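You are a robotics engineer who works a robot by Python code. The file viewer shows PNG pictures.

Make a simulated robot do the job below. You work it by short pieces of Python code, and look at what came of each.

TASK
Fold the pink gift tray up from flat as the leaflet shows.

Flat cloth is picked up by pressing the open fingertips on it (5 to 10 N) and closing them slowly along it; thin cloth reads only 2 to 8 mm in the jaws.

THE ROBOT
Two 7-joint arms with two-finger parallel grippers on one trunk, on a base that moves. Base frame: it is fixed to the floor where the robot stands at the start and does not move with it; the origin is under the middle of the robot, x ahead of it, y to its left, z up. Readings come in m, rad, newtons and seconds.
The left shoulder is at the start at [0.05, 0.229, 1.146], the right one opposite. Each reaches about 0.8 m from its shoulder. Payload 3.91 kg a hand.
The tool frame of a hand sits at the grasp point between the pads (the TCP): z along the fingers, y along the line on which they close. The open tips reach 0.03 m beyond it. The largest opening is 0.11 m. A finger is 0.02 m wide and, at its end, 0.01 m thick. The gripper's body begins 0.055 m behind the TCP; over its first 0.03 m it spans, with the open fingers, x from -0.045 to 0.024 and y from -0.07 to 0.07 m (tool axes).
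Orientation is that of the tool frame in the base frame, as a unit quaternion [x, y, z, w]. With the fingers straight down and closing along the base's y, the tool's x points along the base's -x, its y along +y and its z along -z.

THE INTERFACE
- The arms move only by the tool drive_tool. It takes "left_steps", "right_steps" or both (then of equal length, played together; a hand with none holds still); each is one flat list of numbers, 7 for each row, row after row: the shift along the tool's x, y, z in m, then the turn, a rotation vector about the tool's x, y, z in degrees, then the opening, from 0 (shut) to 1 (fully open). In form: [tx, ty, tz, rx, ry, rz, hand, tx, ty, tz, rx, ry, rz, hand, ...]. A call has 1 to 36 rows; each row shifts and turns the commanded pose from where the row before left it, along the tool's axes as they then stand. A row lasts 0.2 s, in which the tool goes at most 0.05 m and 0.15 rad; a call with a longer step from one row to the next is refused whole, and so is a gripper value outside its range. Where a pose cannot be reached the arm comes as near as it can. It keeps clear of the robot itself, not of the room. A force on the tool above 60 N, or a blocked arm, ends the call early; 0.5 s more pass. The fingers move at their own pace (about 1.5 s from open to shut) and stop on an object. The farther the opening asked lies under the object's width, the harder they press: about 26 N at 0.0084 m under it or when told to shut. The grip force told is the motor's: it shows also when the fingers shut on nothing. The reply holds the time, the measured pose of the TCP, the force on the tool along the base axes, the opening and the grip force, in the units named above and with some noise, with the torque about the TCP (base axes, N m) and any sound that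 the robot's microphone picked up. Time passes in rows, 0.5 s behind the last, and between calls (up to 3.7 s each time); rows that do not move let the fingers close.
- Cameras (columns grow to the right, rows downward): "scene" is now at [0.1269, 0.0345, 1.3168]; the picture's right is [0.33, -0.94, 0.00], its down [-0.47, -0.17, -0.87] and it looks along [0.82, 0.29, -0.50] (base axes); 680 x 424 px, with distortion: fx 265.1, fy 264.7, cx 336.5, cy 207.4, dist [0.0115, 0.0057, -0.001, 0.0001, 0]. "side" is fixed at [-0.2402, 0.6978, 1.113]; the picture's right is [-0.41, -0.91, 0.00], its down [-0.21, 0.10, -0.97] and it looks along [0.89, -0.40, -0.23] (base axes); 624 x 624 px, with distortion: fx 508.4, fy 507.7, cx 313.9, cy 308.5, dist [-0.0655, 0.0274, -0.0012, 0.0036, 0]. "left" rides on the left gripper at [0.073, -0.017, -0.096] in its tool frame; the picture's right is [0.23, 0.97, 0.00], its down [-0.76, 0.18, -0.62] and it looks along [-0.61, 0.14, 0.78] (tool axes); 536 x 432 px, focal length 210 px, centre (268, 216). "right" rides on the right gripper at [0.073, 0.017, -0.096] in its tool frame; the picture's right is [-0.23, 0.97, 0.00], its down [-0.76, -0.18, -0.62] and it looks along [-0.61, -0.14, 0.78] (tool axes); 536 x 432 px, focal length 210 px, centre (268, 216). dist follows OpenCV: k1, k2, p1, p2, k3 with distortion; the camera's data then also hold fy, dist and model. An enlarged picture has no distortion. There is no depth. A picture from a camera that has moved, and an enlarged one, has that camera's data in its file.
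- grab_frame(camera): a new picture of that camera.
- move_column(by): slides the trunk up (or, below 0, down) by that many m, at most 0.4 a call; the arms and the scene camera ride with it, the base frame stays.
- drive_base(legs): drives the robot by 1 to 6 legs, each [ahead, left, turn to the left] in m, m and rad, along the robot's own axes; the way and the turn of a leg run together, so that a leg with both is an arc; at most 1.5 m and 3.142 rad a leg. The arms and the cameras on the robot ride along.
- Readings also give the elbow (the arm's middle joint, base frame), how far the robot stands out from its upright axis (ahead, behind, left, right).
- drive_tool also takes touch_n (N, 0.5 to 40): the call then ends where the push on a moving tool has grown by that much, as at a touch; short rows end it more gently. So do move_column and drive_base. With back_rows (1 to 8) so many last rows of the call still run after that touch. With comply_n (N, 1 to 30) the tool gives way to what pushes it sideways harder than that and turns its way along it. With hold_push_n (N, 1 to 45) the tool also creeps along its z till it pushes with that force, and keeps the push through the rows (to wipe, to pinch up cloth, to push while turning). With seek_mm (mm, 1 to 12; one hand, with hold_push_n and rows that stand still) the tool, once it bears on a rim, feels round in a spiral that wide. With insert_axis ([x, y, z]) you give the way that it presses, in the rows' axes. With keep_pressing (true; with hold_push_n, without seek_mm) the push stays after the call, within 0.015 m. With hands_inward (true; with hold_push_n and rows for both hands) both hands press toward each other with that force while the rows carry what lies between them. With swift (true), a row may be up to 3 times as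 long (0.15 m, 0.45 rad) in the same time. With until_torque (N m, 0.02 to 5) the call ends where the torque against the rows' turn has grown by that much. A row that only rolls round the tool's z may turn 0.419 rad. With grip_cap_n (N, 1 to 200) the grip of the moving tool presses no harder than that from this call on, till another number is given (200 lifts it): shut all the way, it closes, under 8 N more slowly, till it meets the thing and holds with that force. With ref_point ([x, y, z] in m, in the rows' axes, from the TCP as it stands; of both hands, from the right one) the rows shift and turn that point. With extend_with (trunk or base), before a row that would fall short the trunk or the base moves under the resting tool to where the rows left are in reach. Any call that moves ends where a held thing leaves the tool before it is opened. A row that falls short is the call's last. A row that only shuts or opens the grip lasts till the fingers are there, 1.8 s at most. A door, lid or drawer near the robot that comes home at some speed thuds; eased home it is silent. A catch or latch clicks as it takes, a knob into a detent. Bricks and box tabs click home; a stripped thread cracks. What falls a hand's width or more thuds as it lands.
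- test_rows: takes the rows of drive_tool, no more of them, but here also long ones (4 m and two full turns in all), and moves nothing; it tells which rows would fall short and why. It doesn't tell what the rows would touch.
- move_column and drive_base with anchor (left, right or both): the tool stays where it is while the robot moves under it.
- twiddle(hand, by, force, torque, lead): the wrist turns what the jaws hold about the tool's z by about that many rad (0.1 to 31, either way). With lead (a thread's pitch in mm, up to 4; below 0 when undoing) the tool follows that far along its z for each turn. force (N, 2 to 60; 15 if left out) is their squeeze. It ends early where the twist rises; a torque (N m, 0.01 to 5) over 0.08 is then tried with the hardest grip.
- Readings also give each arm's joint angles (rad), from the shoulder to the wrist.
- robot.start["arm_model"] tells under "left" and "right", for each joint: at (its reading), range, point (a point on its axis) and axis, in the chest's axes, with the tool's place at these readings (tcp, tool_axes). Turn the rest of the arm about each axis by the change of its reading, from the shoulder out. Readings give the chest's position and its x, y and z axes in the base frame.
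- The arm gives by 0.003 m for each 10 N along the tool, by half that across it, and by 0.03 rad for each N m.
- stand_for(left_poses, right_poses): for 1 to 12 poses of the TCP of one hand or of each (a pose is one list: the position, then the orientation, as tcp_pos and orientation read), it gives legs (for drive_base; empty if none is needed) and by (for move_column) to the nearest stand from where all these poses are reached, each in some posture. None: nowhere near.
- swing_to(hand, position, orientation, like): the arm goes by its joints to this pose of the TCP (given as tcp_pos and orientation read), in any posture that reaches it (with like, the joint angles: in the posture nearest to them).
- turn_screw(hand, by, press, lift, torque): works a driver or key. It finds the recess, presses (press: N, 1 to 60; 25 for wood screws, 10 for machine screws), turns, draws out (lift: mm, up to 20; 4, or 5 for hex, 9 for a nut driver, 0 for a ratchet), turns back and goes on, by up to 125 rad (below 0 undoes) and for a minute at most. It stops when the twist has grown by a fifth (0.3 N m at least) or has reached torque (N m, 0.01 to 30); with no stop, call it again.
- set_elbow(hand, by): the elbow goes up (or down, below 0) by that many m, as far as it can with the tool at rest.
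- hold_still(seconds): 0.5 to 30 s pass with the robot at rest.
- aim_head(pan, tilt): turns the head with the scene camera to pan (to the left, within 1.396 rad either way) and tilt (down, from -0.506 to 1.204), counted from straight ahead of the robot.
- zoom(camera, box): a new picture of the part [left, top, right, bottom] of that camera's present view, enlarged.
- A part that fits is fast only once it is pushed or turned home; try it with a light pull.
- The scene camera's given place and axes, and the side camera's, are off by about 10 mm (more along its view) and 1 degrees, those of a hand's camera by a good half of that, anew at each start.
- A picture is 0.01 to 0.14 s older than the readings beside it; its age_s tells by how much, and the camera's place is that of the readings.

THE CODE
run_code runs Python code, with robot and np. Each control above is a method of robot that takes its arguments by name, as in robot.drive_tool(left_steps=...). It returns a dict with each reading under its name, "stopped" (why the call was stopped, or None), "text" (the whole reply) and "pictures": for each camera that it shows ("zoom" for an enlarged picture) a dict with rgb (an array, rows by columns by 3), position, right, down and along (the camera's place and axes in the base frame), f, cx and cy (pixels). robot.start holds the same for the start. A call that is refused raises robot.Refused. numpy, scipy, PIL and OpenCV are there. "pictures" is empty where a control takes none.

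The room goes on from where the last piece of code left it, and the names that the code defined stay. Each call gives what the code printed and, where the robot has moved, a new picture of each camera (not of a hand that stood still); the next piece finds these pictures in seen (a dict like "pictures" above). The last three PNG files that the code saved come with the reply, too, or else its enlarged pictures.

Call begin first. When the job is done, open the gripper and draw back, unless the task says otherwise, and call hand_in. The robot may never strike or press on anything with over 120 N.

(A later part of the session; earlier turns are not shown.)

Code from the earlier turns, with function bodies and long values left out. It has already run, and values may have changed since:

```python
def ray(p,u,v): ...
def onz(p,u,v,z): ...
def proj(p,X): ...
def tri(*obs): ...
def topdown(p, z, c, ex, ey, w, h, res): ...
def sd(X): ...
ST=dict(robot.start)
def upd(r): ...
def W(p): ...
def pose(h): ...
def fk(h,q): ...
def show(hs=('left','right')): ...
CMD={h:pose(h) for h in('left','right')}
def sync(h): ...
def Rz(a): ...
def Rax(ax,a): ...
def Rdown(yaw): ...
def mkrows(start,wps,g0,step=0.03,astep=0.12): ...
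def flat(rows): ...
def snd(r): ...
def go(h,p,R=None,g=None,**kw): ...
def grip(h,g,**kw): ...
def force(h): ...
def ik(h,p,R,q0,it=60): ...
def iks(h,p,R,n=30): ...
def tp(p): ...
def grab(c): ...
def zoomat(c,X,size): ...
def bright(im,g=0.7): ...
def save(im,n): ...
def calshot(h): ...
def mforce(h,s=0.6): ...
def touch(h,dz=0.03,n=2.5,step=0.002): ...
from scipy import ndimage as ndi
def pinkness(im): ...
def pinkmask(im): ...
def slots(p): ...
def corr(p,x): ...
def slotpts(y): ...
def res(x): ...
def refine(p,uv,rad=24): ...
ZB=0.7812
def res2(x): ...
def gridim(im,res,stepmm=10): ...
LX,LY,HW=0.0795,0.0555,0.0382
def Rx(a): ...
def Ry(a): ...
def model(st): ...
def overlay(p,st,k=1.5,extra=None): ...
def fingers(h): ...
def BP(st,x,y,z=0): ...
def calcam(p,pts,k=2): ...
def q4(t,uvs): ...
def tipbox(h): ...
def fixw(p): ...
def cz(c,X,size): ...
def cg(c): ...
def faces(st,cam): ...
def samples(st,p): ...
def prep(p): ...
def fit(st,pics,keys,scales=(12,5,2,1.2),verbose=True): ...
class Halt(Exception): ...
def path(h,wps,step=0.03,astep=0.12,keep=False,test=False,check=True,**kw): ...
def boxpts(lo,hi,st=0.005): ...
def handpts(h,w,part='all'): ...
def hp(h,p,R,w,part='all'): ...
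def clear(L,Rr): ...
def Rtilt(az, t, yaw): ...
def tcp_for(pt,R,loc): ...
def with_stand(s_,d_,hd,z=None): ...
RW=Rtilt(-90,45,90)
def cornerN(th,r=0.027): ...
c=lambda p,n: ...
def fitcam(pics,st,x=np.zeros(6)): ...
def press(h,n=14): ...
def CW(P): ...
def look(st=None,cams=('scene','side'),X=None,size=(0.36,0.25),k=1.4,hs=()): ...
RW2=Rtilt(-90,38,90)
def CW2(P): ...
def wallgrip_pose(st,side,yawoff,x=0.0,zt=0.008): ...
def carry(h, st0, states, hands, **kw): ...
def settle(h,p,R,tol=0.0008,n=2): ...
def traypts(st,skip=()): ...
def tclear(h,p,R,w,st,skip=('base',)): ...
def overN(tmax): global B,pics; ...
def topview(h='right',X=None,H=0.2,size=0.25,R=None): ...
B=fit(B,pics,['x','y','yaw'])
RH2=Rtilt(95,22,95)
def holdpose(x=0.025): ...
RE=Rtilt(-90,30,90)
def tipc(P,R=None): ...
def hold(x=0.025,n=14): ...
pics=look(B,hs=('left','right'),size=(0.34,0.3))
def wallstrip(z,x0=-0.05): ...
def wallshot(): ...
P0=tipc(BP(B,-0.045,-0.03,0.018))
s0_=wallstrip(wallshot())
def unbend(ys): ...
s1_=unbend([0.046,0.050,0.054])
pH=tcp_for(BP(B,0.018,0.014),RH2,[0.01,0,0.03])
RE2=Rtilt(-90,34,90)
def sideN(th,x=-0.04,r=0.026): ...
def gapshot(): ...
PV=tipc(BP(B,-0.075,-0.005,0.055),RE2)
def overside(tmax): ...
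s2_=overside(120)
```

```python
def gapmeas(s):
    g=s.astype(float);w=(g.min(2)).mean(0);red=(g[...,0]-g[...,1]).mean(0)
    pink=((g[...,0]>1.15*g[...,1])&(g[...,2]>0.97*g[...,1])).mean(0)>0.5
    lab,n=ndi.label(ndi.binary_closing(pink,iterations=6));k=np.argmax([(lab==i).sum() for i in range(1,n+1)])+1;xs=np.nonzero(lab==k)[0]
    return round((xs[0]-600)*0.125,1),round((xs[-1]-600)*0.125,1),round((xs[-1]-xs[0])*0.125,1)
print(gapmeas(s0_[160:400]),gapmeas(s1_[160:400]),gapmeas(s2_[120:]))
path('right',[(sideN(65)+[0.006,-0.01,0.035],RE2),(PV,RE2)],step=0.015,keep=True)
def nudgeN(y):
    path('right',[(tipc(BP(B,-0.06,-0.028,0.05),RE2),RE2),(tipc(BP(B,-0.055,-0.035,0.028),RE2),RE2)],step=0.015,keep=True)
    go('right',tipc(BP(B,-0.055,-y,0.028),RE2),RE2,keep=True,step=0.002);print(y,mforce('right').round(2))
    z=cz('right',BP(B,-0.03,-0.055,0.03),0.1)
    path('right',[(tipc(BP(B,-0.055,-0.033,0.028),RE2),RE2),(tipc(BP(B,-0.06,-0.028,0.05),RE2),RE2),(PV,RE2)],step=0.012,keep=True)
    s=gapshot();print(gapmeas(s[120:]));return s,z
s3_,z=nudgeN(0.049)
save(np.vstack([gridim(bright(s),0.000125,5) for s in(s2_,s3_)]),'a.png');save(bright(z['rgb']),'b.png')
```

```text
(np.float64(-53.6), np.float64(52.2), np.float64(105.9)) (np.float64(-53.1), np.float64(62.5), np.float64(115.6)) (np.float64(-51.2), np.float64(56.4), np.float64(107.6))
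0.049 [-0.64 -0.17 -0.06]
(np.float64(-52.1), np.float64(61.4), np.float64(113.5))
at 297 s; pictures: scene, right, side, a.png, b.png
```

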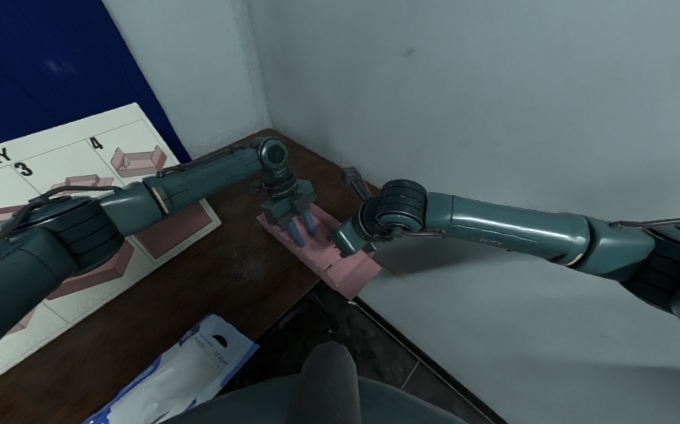

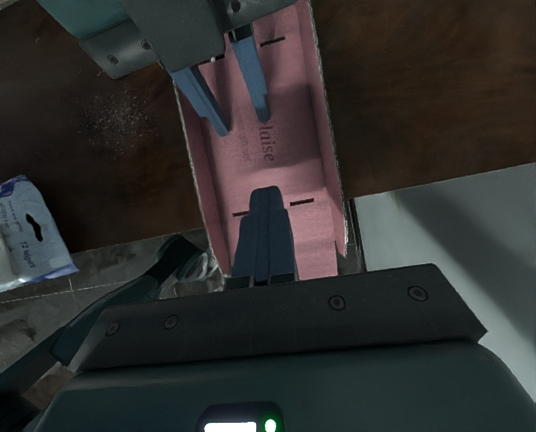

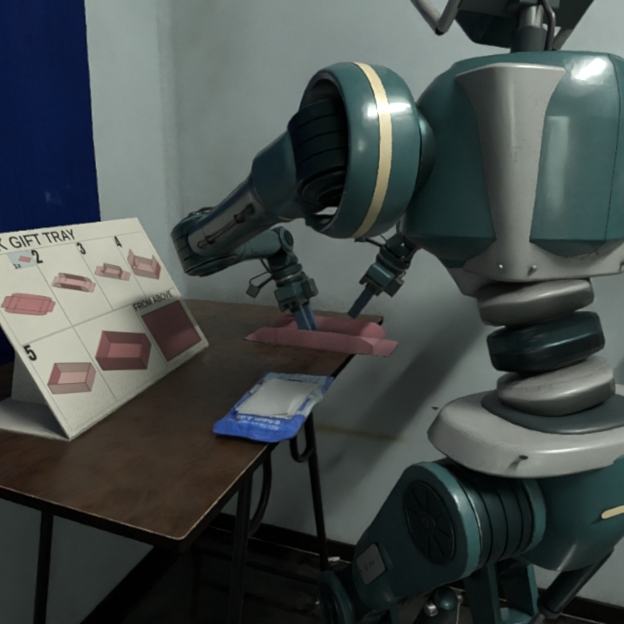

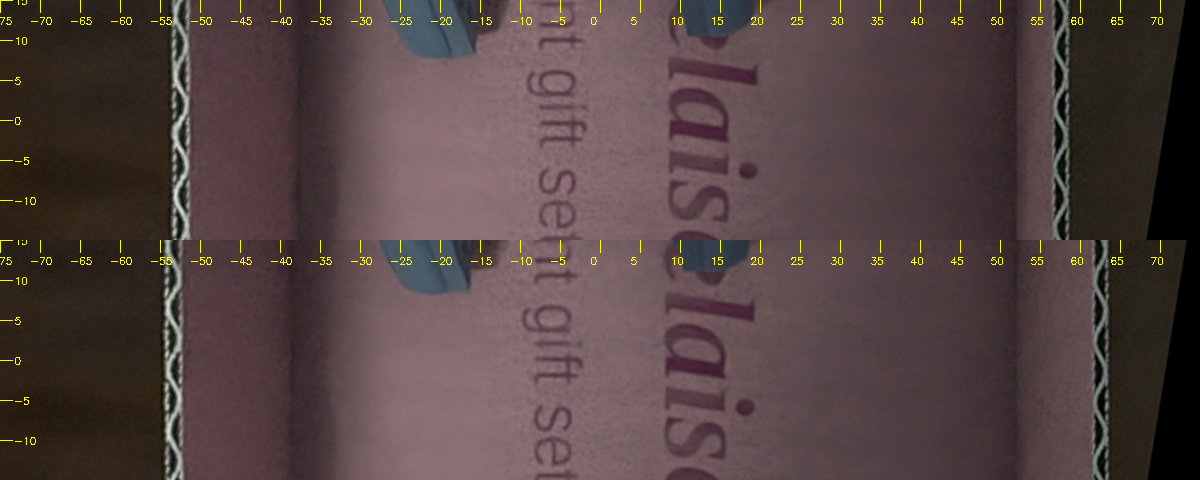

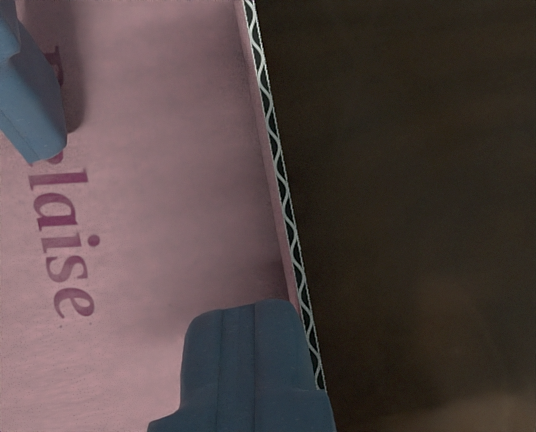

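```python
B['wN']=85
def earpose(sy,g,rc=0.031,back=0.0,z=0.005,R=None):
    R=RE if R is None else R;t=np.radians(g);Rb=Rz(B['yaw'])
    e=Rb@[-np.cos(t),-sy*np.sin(t),0];n=Rb@[np.sin(t),-sy*np.cos(t),0]
    hinge=BP(B,-0.0785,sy*LY,0)
    C=np.array([[a_*0.009,b_*0.009,0.03] for a_ in(-1,1) for b_ in(-1,1)])@R.T
    cen=C.mean(0);sup=((C-cen)@n).max()
    c=hinge+rc*e-(0.0023+sup+back)*n;c[2]=ZB+z+(cen[2]-C[:,2].min())
    return c-cen
for sy in(-1,1):
    for g in(0,45,90,132):
        st=dict(B,**{'eL'+('N' if sy<0 else 'P'):g});
        if sy>0: st['eLN']=90
        print(sy,g,tclear('right',earpose(sy,g),RE,0,st,skip=('base','oL','sL','iL')),clear((*pose('left'),0.03),(earpose(sy,g),RE,0))[0])
def ear(sy,gmax,g0=0):
    p=earpose(sy,g0,back=0.012)
    path('right',[(p+[0,0,0.05],RE),(p,RE)],step=0.02,keep=True)
    path('right',[(earpose(sy,g),RE) for g in list(np.arange(g0,gmax-5,12))+[gmax]],step=0.005,keep=True);print('ear',sy,gmax,mforce('right').round(2))
    z=cz('right',BP(B,-0.07,sy*0.02,0.02),0.14)
    path('right',[(earpose(sy,g),RE) for g in(115,100,85,72)]+[(earpose(sy,72)+[0,-0.01,0.05],RE)],step=0.007,keep=True)
    return z
PE=tipc(BP(B,-0.125,0.005,0.055),RE)
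def earview():
    go('right',PE,RE,keep=True);upd(robot.hold_still(seconds=0.5));z=cz('right',BP(B,-0.075,0,0.02),0.17);return z
go('right',PE,RE,keep=True);settle('right',PE,RE)
z1=ear(-1,128);z2=earview()
B['eLN']=88
save(np.hstack([bright(z1['rgb']),bright(z2['rgb'])]),'c.png');pics=look(B,size=(0.3,0.3))
```

```text
-1 0 {'eLN': 0.2} 0.103
-1 45 {'eLN': 0.3} 0.097
-1 90 {'eLN': 1.5} 0.074
-1 132 {'eLN': 1.8} 0.055
1 0 {'eLP': 1.4} 0.089
1 45 {'eLP': 1.1} 0.09
1 90 {'eLP': 1.5} 0.07
1 132 {'eLP': 1.0} 0.052
ear -1 128 [-0.06 -0.3   0.43]
at 312 s; pictures: scene, right, side, c.png, a.png, b.png
```

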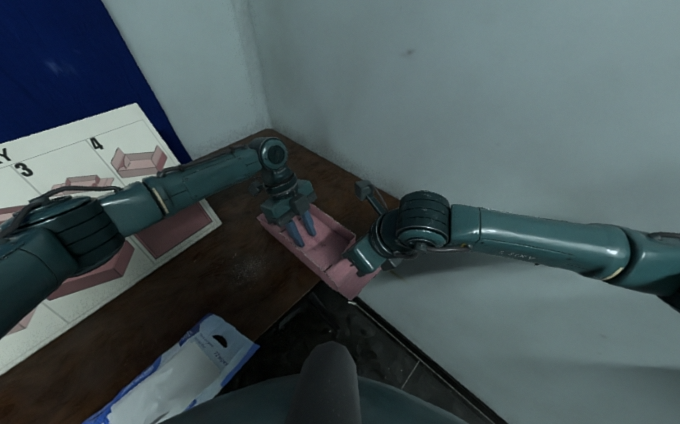

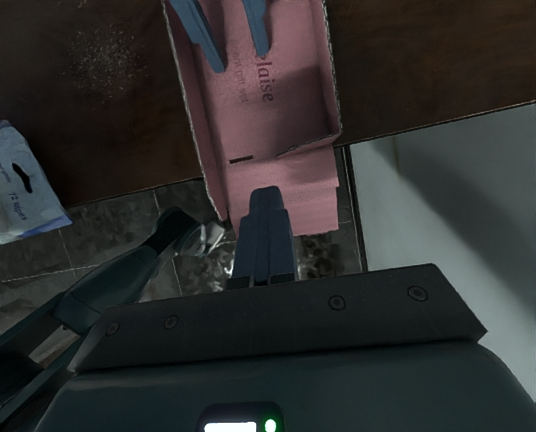

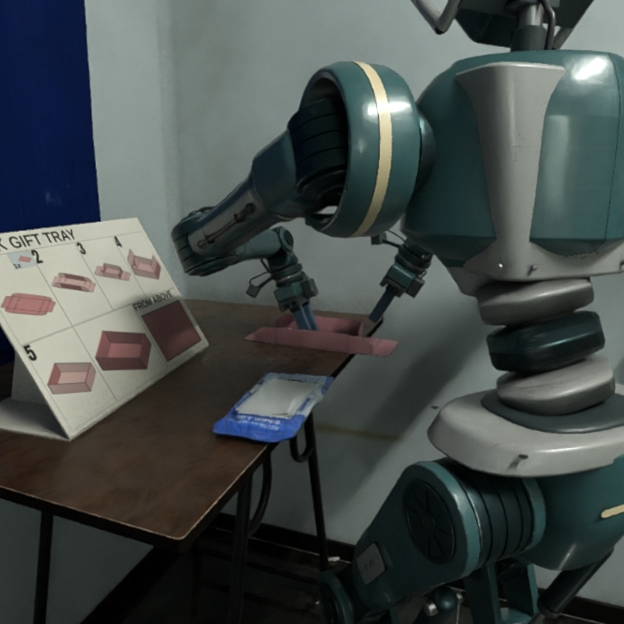

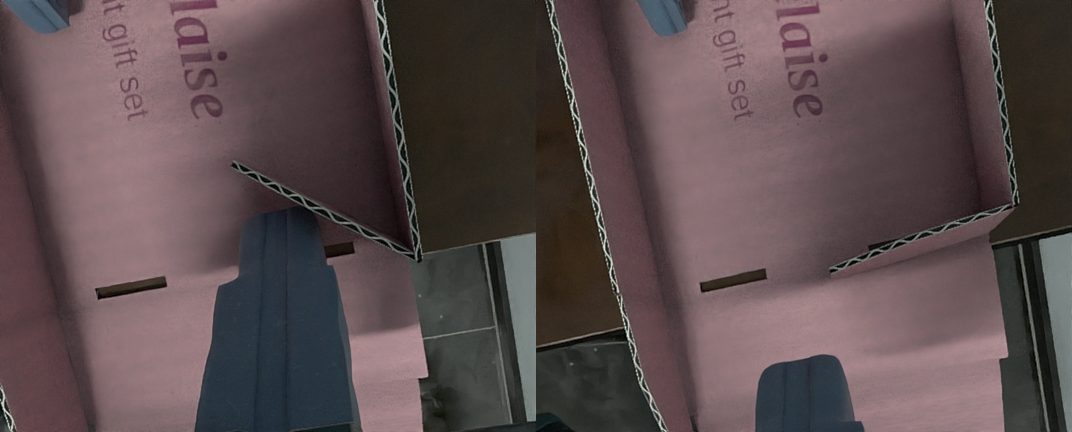

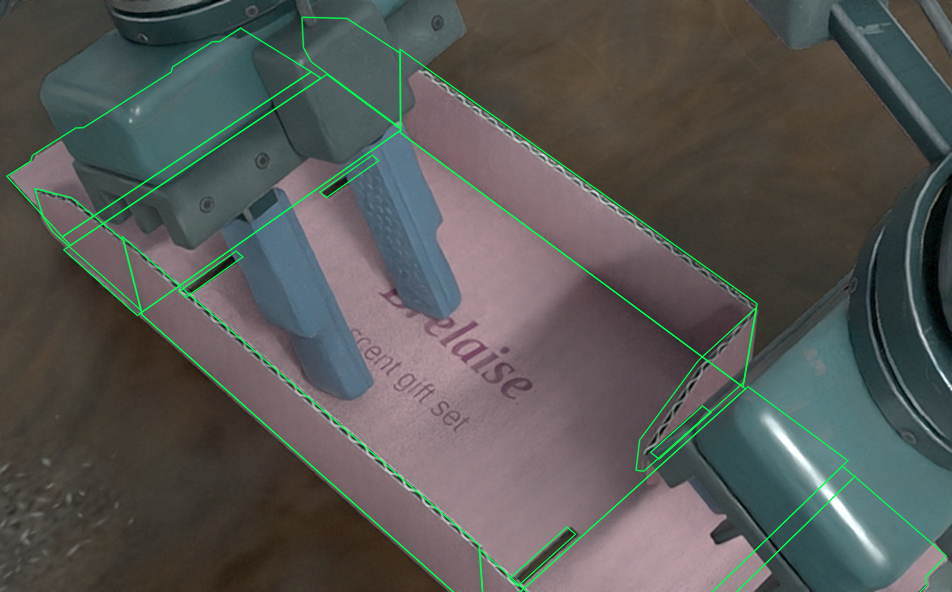

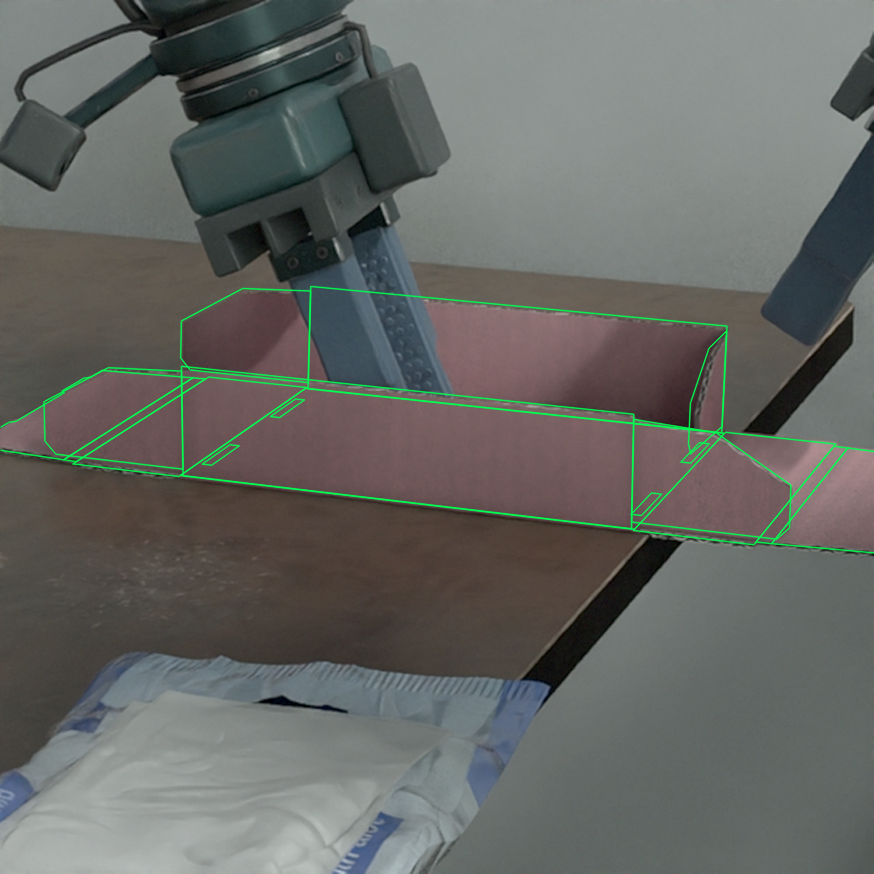

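```python
PE=tipc(BP(B,-0.089,0.015,0.058),RE)
def earmap(z,n='a.png'):
    im=topdown(z,ZB+0.028,BP(B,-0.075,0)[:2],Rz(B['yaw'])@[0,-1,0],Rz(B['yaw'])@[1,0,0],0.14,0.07,0.000125);save(gridim(bright(im),0.000125,5),n)
z1=ear(1,133)
go('right',PE,RE,keep=True)
z3=ear(-1,133,72)
z2=earview();earmap(z2)
save(np.hstack([bright(z1['rgb']),bright(z3['rgb'])]),'c.png')
B['eLN']=90;B['eLP']=90
save(overlay(cz('scene',BP(B,0,0,0.015),0.3),None),'b.png')
```

```text
ear 1 133 [ 0.37 -0.47 -0.11]
ear -1 133 [-0.05 -0.34 -0.07]
at 334 s; pictures: scene, right, side, a.png, c.png, b.png
```

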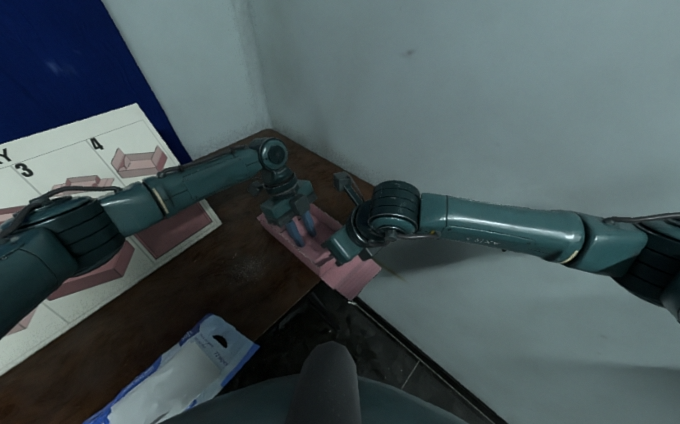

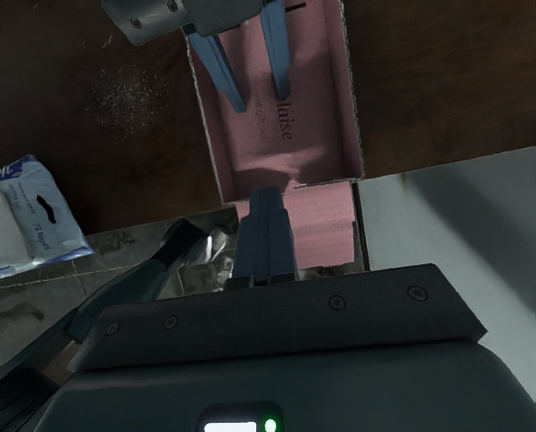

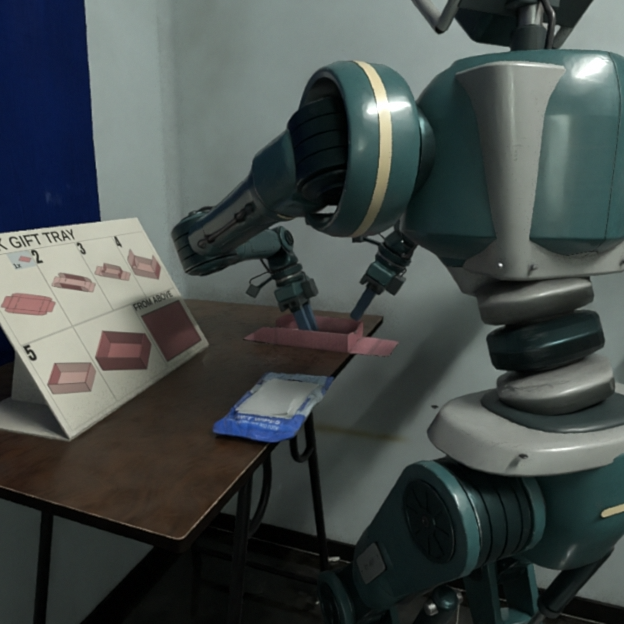

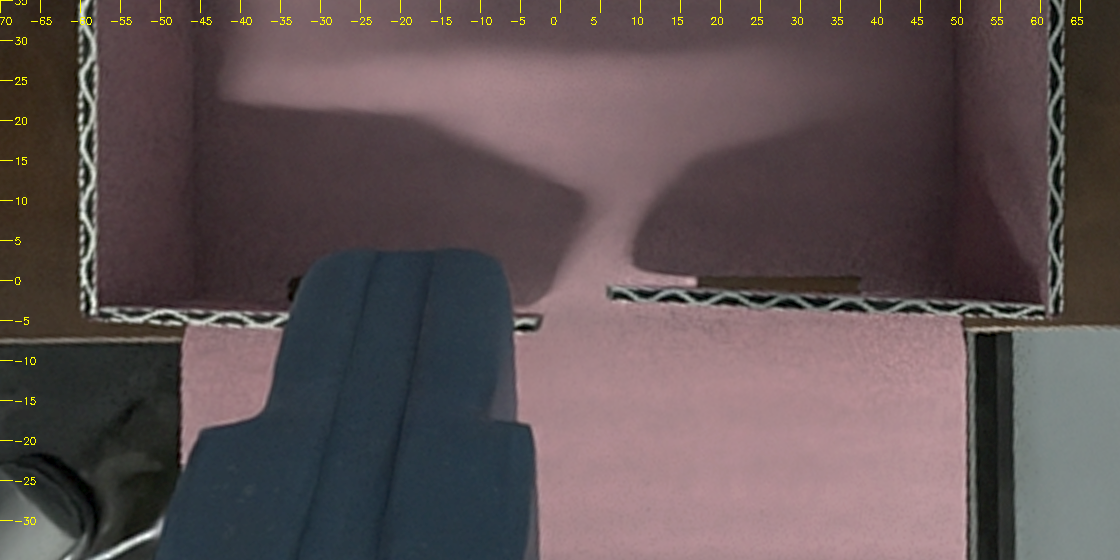

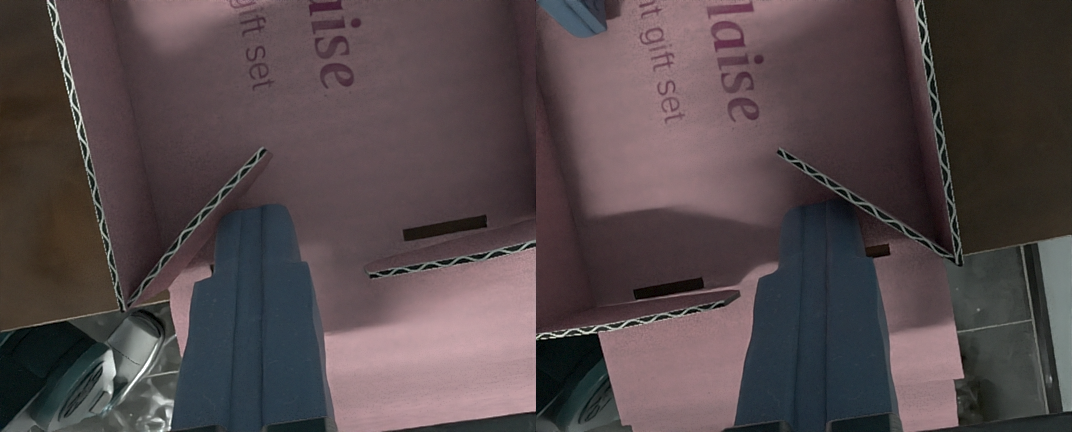

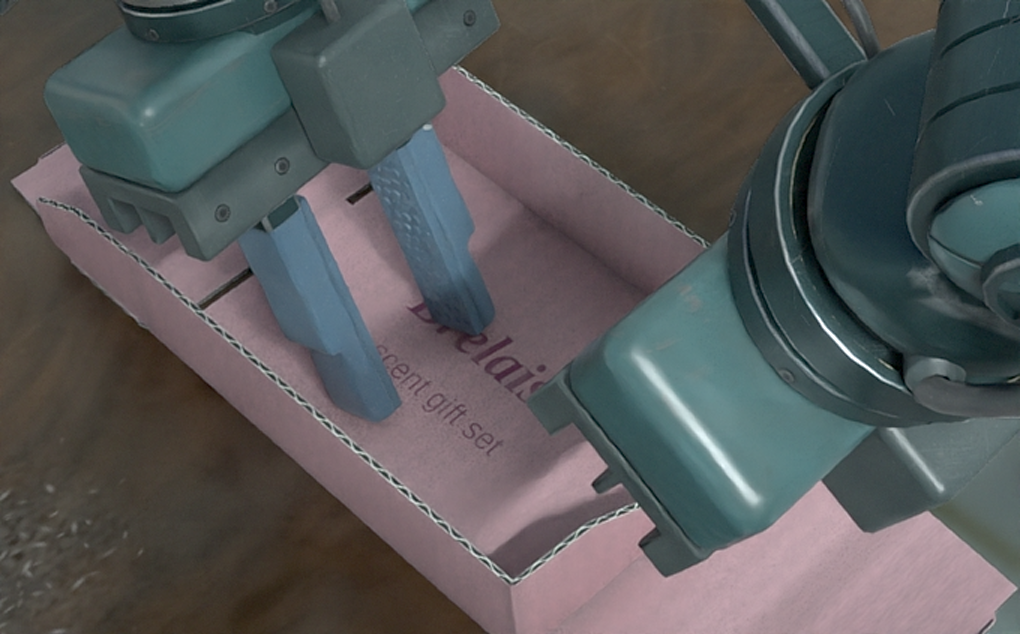

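```python
def park_right():
    go('right',pose('right')[0]+[0,-0.02,0.025],keep=False)
    go('right',[0.37,0.45,0.88],RW2,keep=True)
def release_left():
    go('left',pose('left')[0]+[0,0.002,0.075],RH2,0.25)
def halfturn(side,xc=0.33,yc=0.688,xg=0.0):
    global B,pics
    yo=0 if side=='N' else 180
    pg,Rg=wallgrip_pose(B,side,yo,x=xg);pg=pg+Rz(B['yaw'])@[0,(0.0004 if side=='N' else -0.0004),0]
    if side=='P': go('left',[B['x']-0.03,B['y'],0.89],Rdown(180),0.25)
    go('left',pg+[0,0,0.055],Rg,0.25);settle('left',pg+[0,0,0.055],Rg)
    go('left',pg,Rg,keep=True,step=0.015);settle('left',pg,Rg)
    grip('left',0.0,grip_cap_n=12);upd(robot.hold_still(seconds=0.7));show(['left'])
    assert 0.0008<ST['left_grip_width']<0.004
    sg=1 if side=='N' else -1
    carry('left',B,[(B['x'],B['y'],B['yaw'],0.03)],(pg,Rg),keep=True,step=0.008)
    carry('left',B,[(xc,yc,90+sg*y,0.03) for y in range(15,181,15)],(pg,Rg),keep=True,step=0.02,astep=0.09)
    carry('left',B,[(xc,yc,90+sg*180,0.0008)],(pg,Rg),keep=True,step=0.006);show(['left'])
    grip('left',0.2);upd(robot.hold_still(seconds=0.5))
    go('left',CMD['left'][0]+[0,0,0.06],keep=True,step=0.015)
    if side=='N': go('left',[0.28,0.73,0.91],Rdown(180),0.27,keep=True)
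    go('left',[0.29,0.79,0.93],RH2,0.27,keep=True)
    sw=lambda k:k if k in('x','y','yaw') else k[0]+k[1:].translate(str.maketrans('LRNP','RLPN'))
    B={sw(k):v for k,v in B.items()};B.update(x=xc,y=yc-0.002,yaw=90);B['wP' if side=='N' else 'wN']=90
    pics=look(None,size=(0.40,0.36));B=fit(B,pics,['x','y','yaw'])
    save(overlay(pics[0],B,1.4),'a.png');save(overlay(pics[1],B,1.4),'b.png')
B.update(wN=87,wP=90,eLP=88.5,eLN=92.5)
park_right();release_left();halfturn('N')
```

```text
left p [0.3865 0.6843 0.8205] z [ 0.008 -0.001 -1.   ] y [ 1.    -0.006  0.008] F [0.4 0.3 0.6] w 0.0014 gf 13.7 elb [0.089 0.72  1.048] q [ 1.25  0.13 -1.46  1.03  1.27 -1.46 -1.39]
t 344.4 stopped None
left p [0.2737 0.6872 0.82  ] z [ 0.006 -0.002 -1.   ] y [-1.     0.002 -0.006] F [-0.3  0.5  5.2] w 0.0014 gf 13.2 elb [-0.016  0.758  0.988] q [ 0.96  0.46 -1.17  1.6   1.03 -1.67  1.86]
t 354.6 stopped None
{'x': 0.331, 'y': 0.6877, 'yaw': 89.7, 'wN': 90.0, 'wP': 90.0, 'eRP': 92.5, 'eRN': 88.5} med 0.59 n 598
at 364 s; pictures: scene, right, left, side, a.png, b.png
```

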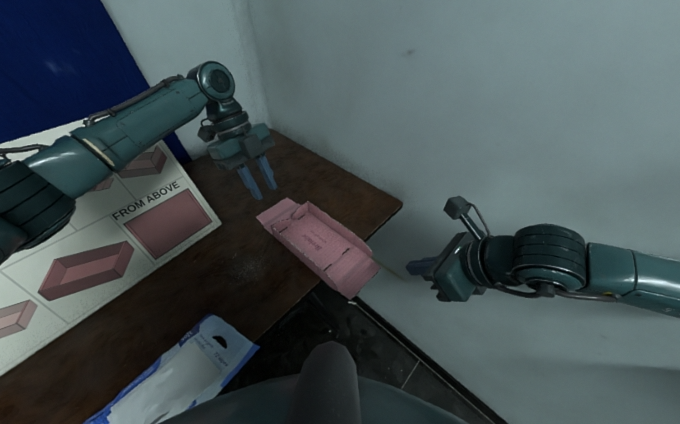

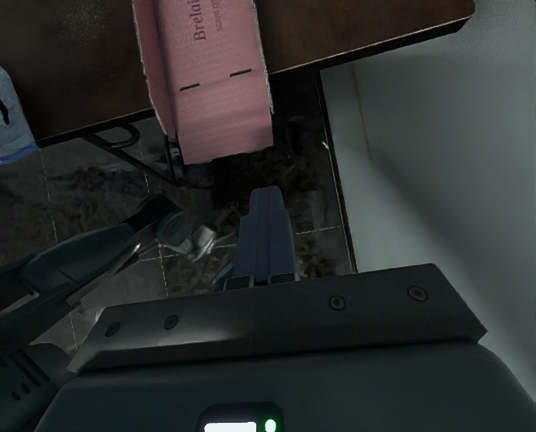

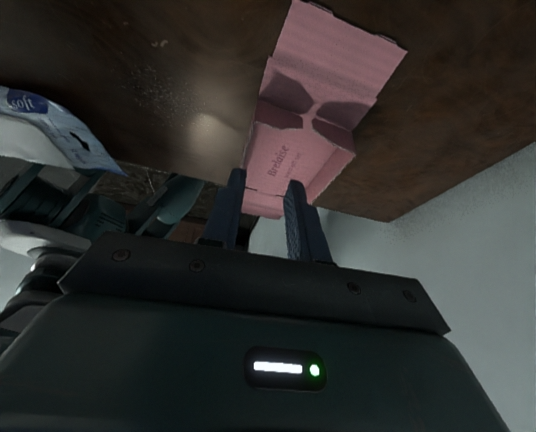

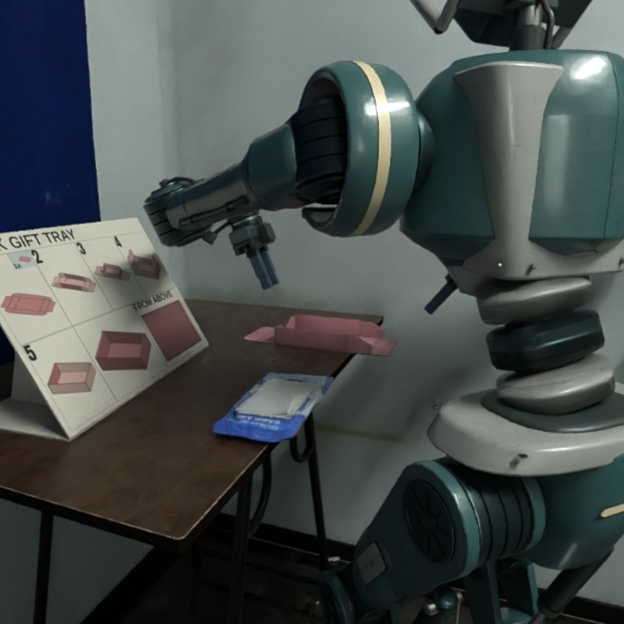

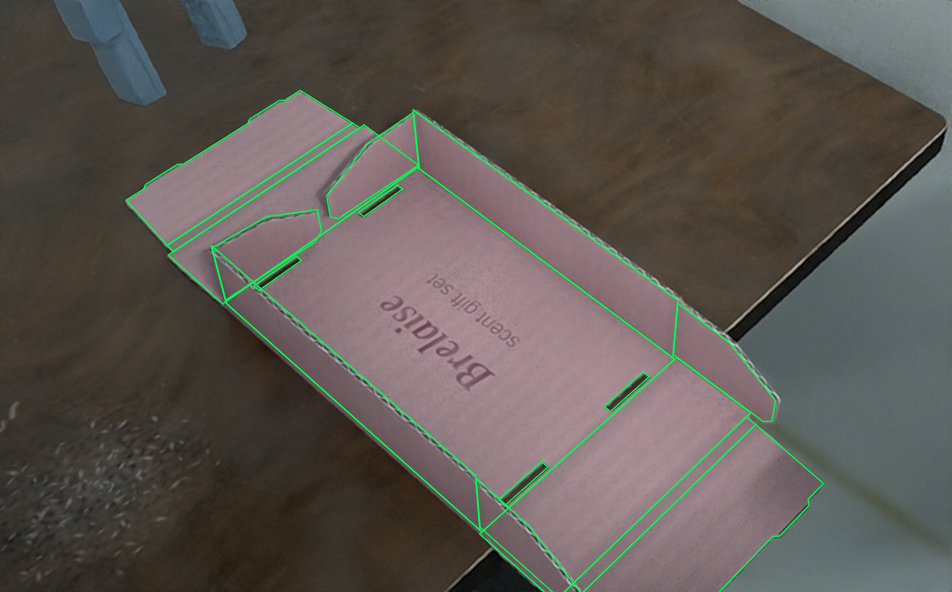

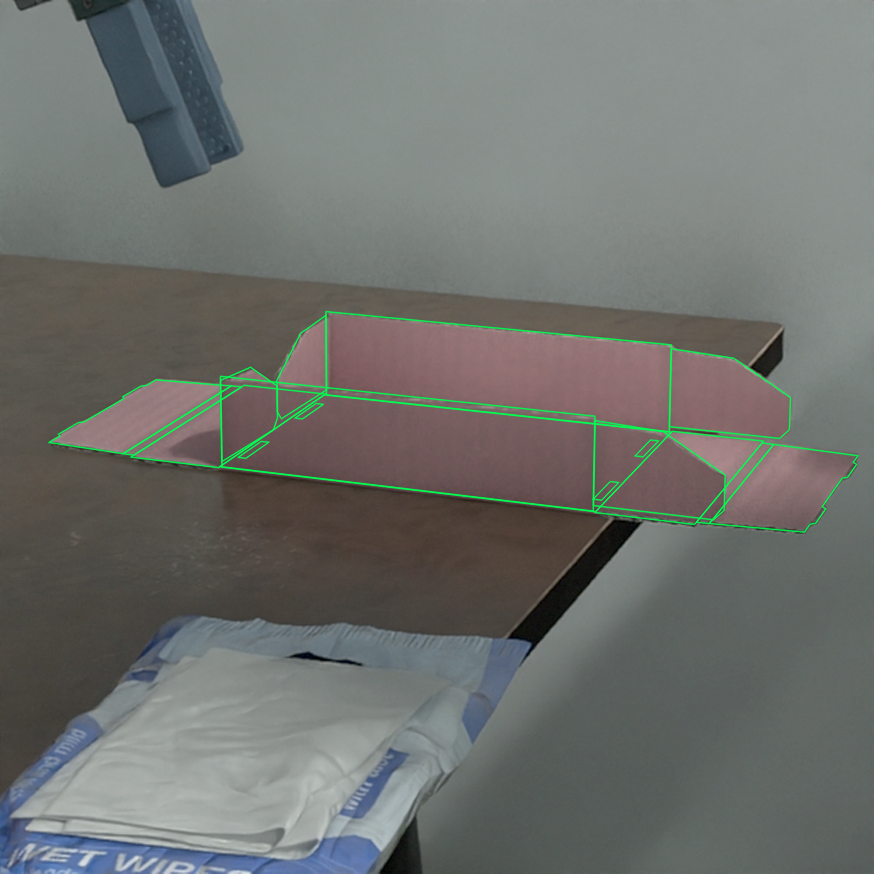

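```python
def hold(x=0.025,n=14,g=0.42):
    pH=holdpose(x)
    go('left',pH+[0,0,0.06],RH2,g);settle('left',pH+[0,0,0.06],RH2);go('left',pH+[0,0,0.006],RH2,keep=True,step=0.02)
    touch('left',0.015,2.5,0.0015);press('left',n)
print(tclear('left',holdpose(0.025),RH2,0.046,B))
hold()
PE=tipc(BP(B,-0.089,0.0,0.075),RE)
go('right',PE+[0,-0.04,0],RE);settle('right',PE+[0,-0.04,0],RE)
z1=ear(-1,131)
go('right',PE+[0,-0.04,0],RE,keep=True)
z3=ear(1,134)
z2=earview();earmap(z2)
save(np.hstack([bright(z1['rgb']),bright(z3['rgb'])]),'c.png')
B['eLN']=90;B['eLP']=90
go('right',tipc(BP(B,-0.15,0.0,0.075),RE),RE,keep=True)
save(overlay(cz('scene',BP(B,0,0,0.015),0.3),None),'b.png')
```

```text
{}
STOP stopped in row 6 (left hand): the force on the tool changed by as much as was asked; the commanded pose now li
touch [0.3293 0.7146 0.8126] F [-0.15  0.05  0.18]
press [0.3294 0.7147 0.8121] [-5.  -0.8 13.3] None
ear -1 131 [-0.26 -0.06  0.57]
ear 1 134 [ 0.27 -0.51  0.02]
at 399 s; pictures: scene, right, left, side, a.png, c.png, b.png
```

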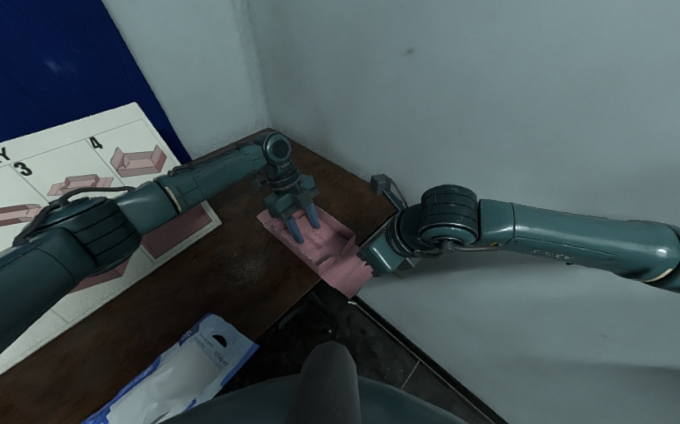

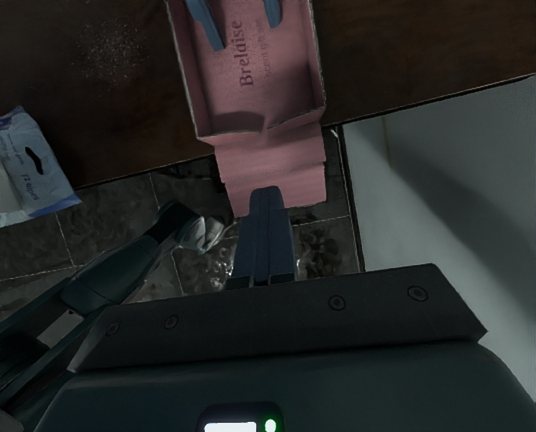

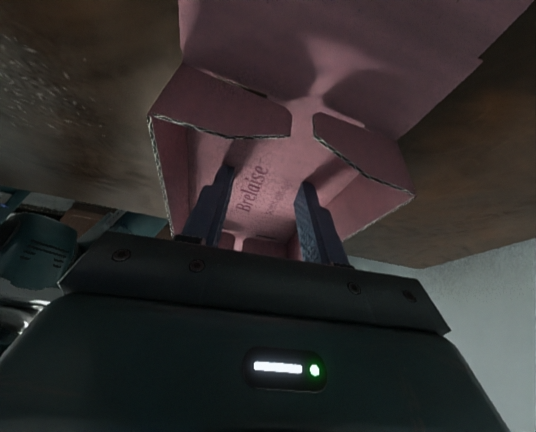

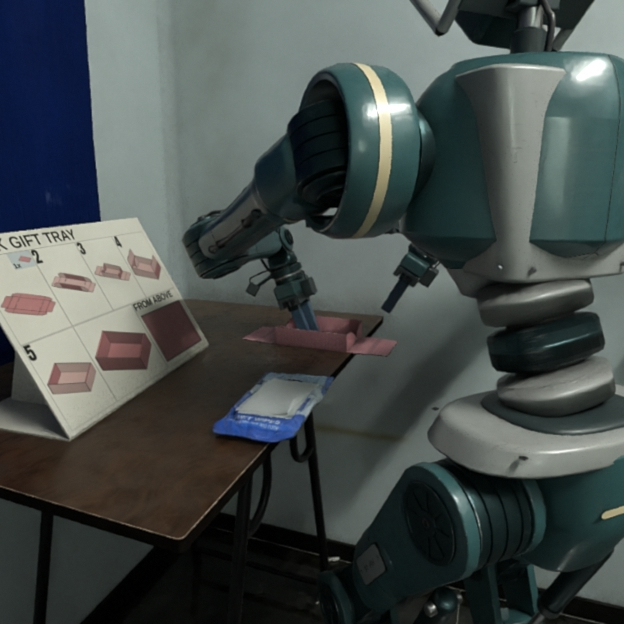

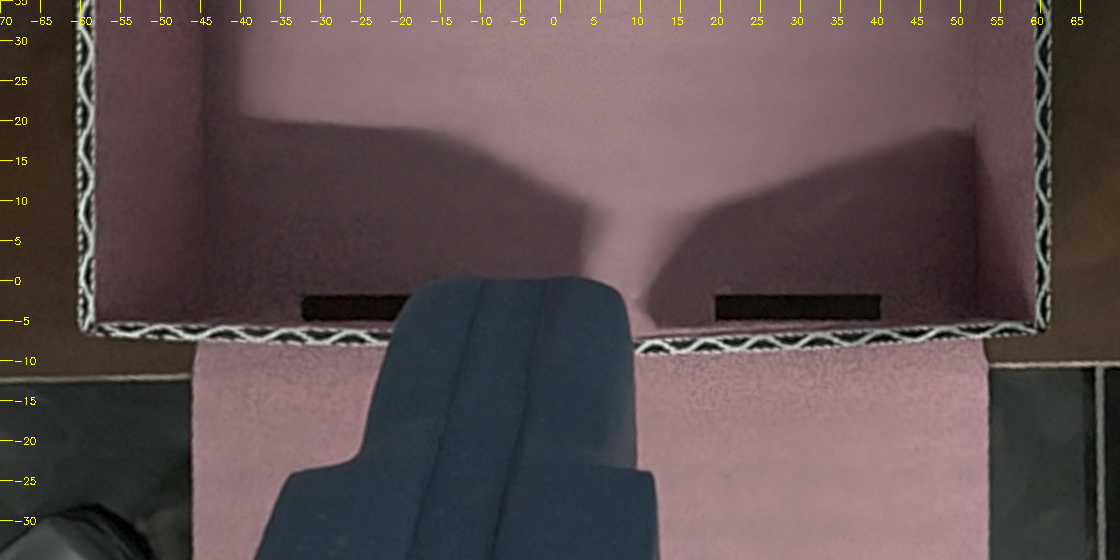

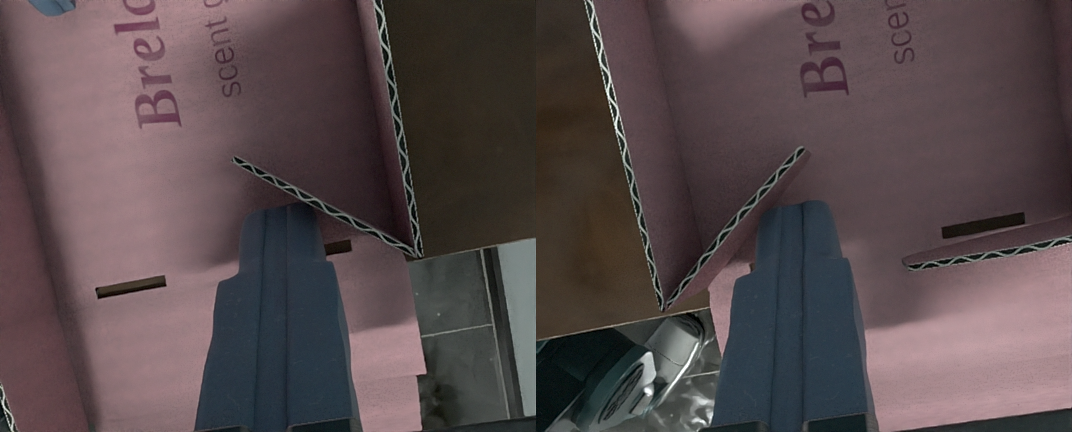

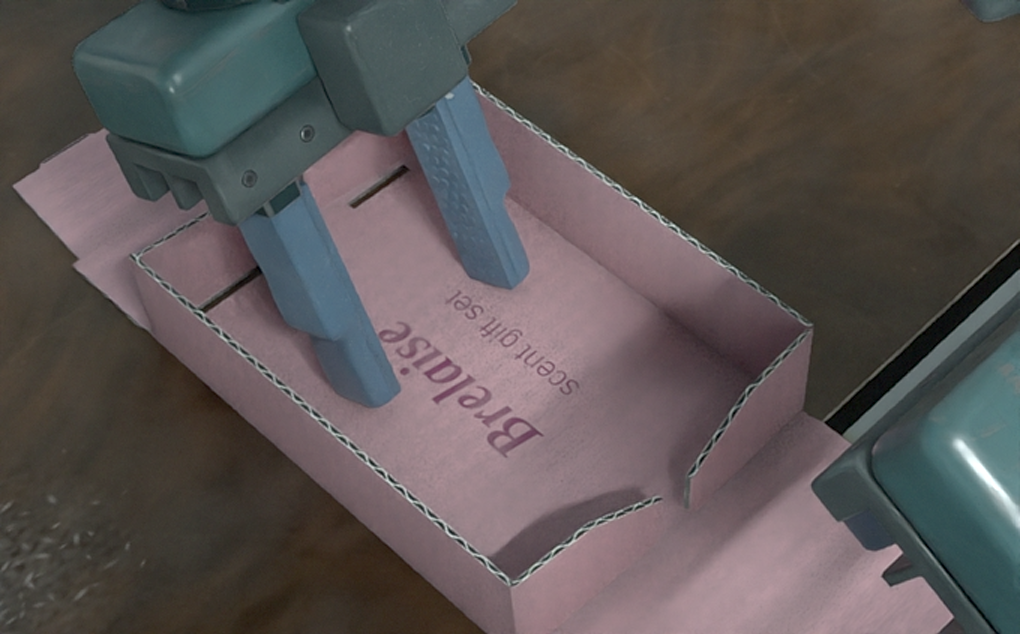

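```python
B.update(eLN=87,eLP=87.5)
def U(u,z,y=0.0): return BP(B,-0.0805+u/1000.,y,z/1000.)
def cornerE(th,r):
    t=np.radians(th);return U(-r*np.cos(t)-1.2*np.sin(t),-1.1+r*np.sin(t)-1.2*np.cos(t))
def under_end():
    path('right',[(CW(U(-115,40)),RW),(CW(U(-112,-5)),RW)],step=0.025,keep=True);settle('right',CW(U(-112,-5)),RW)
    path('right',[(CW(U(-92,-28)),RW),(CW(U(-68,-25)),RW)],step=0.015,keep=True)
under_end()
path('right',[(CW(U(-68,-5)),RW),(CW(cornerE(15,68)),RW),(CW(cornerE(30,66)),RW)],step=0.005,keep=True);print(mforce('right').round(2))
save(overlay(cz('side',U(0,25),0.2),None,1),'c.png')
path('right',[(CW(cornerE(t,r)),RW) for t,r in[(42,62),(52,54),(60,44),(66,34),(72,31)]],step=0.005,keep=True);print(mforce('right').round(2))
pics=look(None,X=U(10,25),size=(0.25,0.2))
```

```text
[ 0.18 -0.55 -0.25]
[ 0.02 -1.19 -0.56]
at 412 s; pictures: scene, right, side, c.png, a.png, b.png
```

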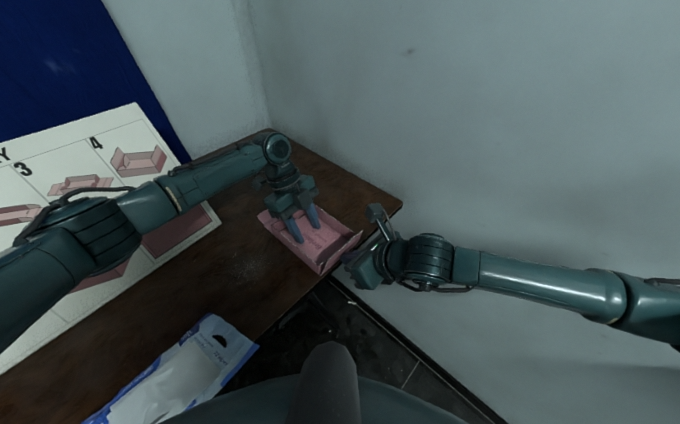

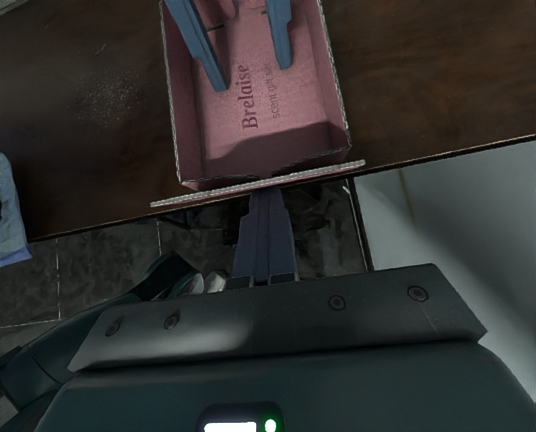

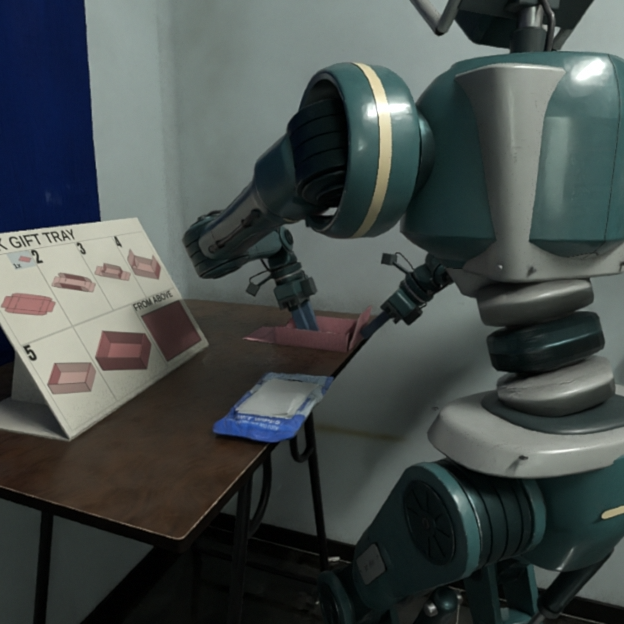

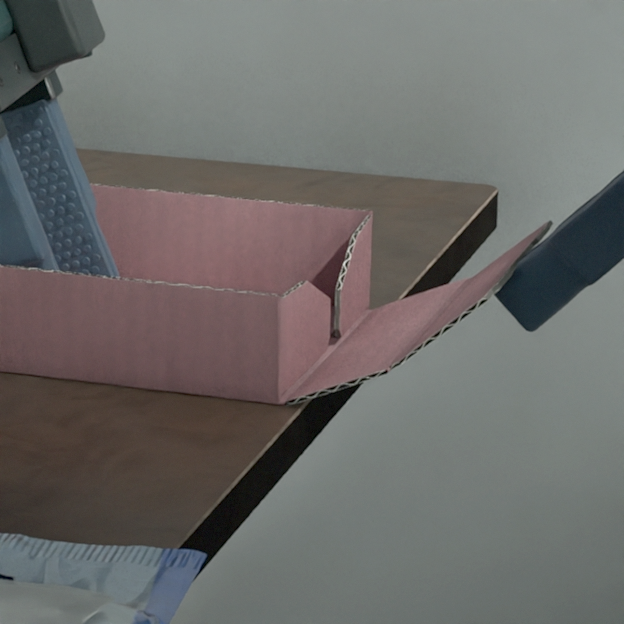

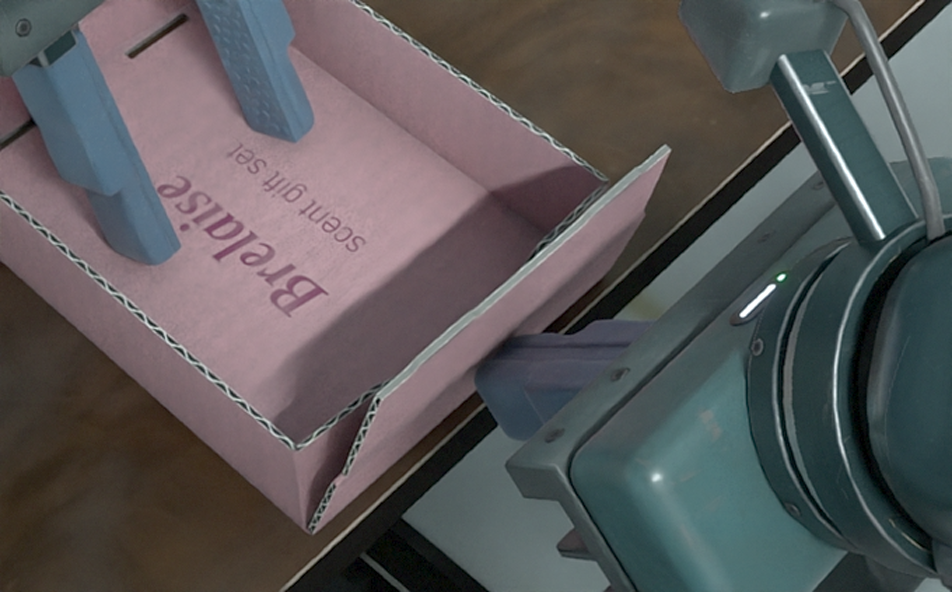

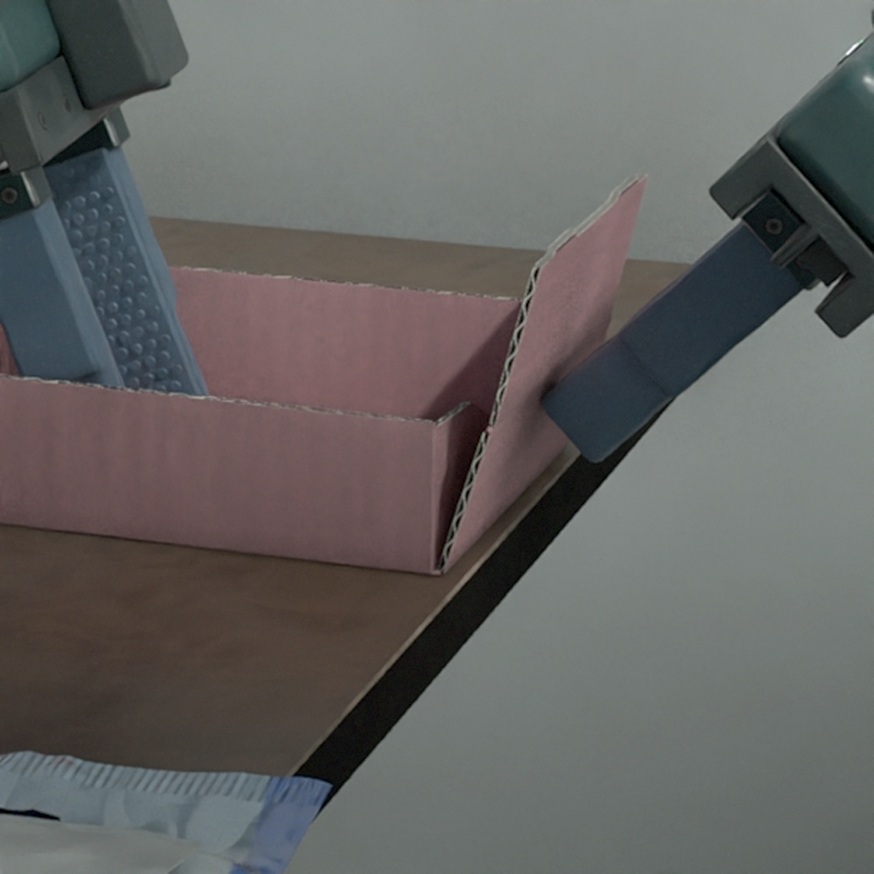

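```python
path('right',[(CW(cornerE(t,31)),RW) for t in(80,86)],step=0.003,keep=True);print(86,mforce('right').round(2))
for u in(-1.2,0.0,1.2,2.4):
    go('right',CW(U(u,30)),RW,keep=True,step=0.001);f=mforce('right');print(u,f.round(2))
    if -f[1]>3.5:break
B.update(oL=90,sL=2,iL=2,eLN=90,eLP=90)
pics=look(B,X=U(10,30),size=(0.25,0.2),hs=('right',))
z=cz('right',U(0,35),0.16);save(bright(z['rgb']),'c.png')
```

```text
86 [ 0.06 -1.35  0.23]
-1.2 [-0.47 -1.32  0.47]
0.0 [-1.18 -2.46 -0.58]
1.2 [-0.74 -3.26 -0.07]
2.4 [-0.35 -6.71  0.3 ]
at 419 s; pictures: scene, right, side, a.png, b.png, c.png
```

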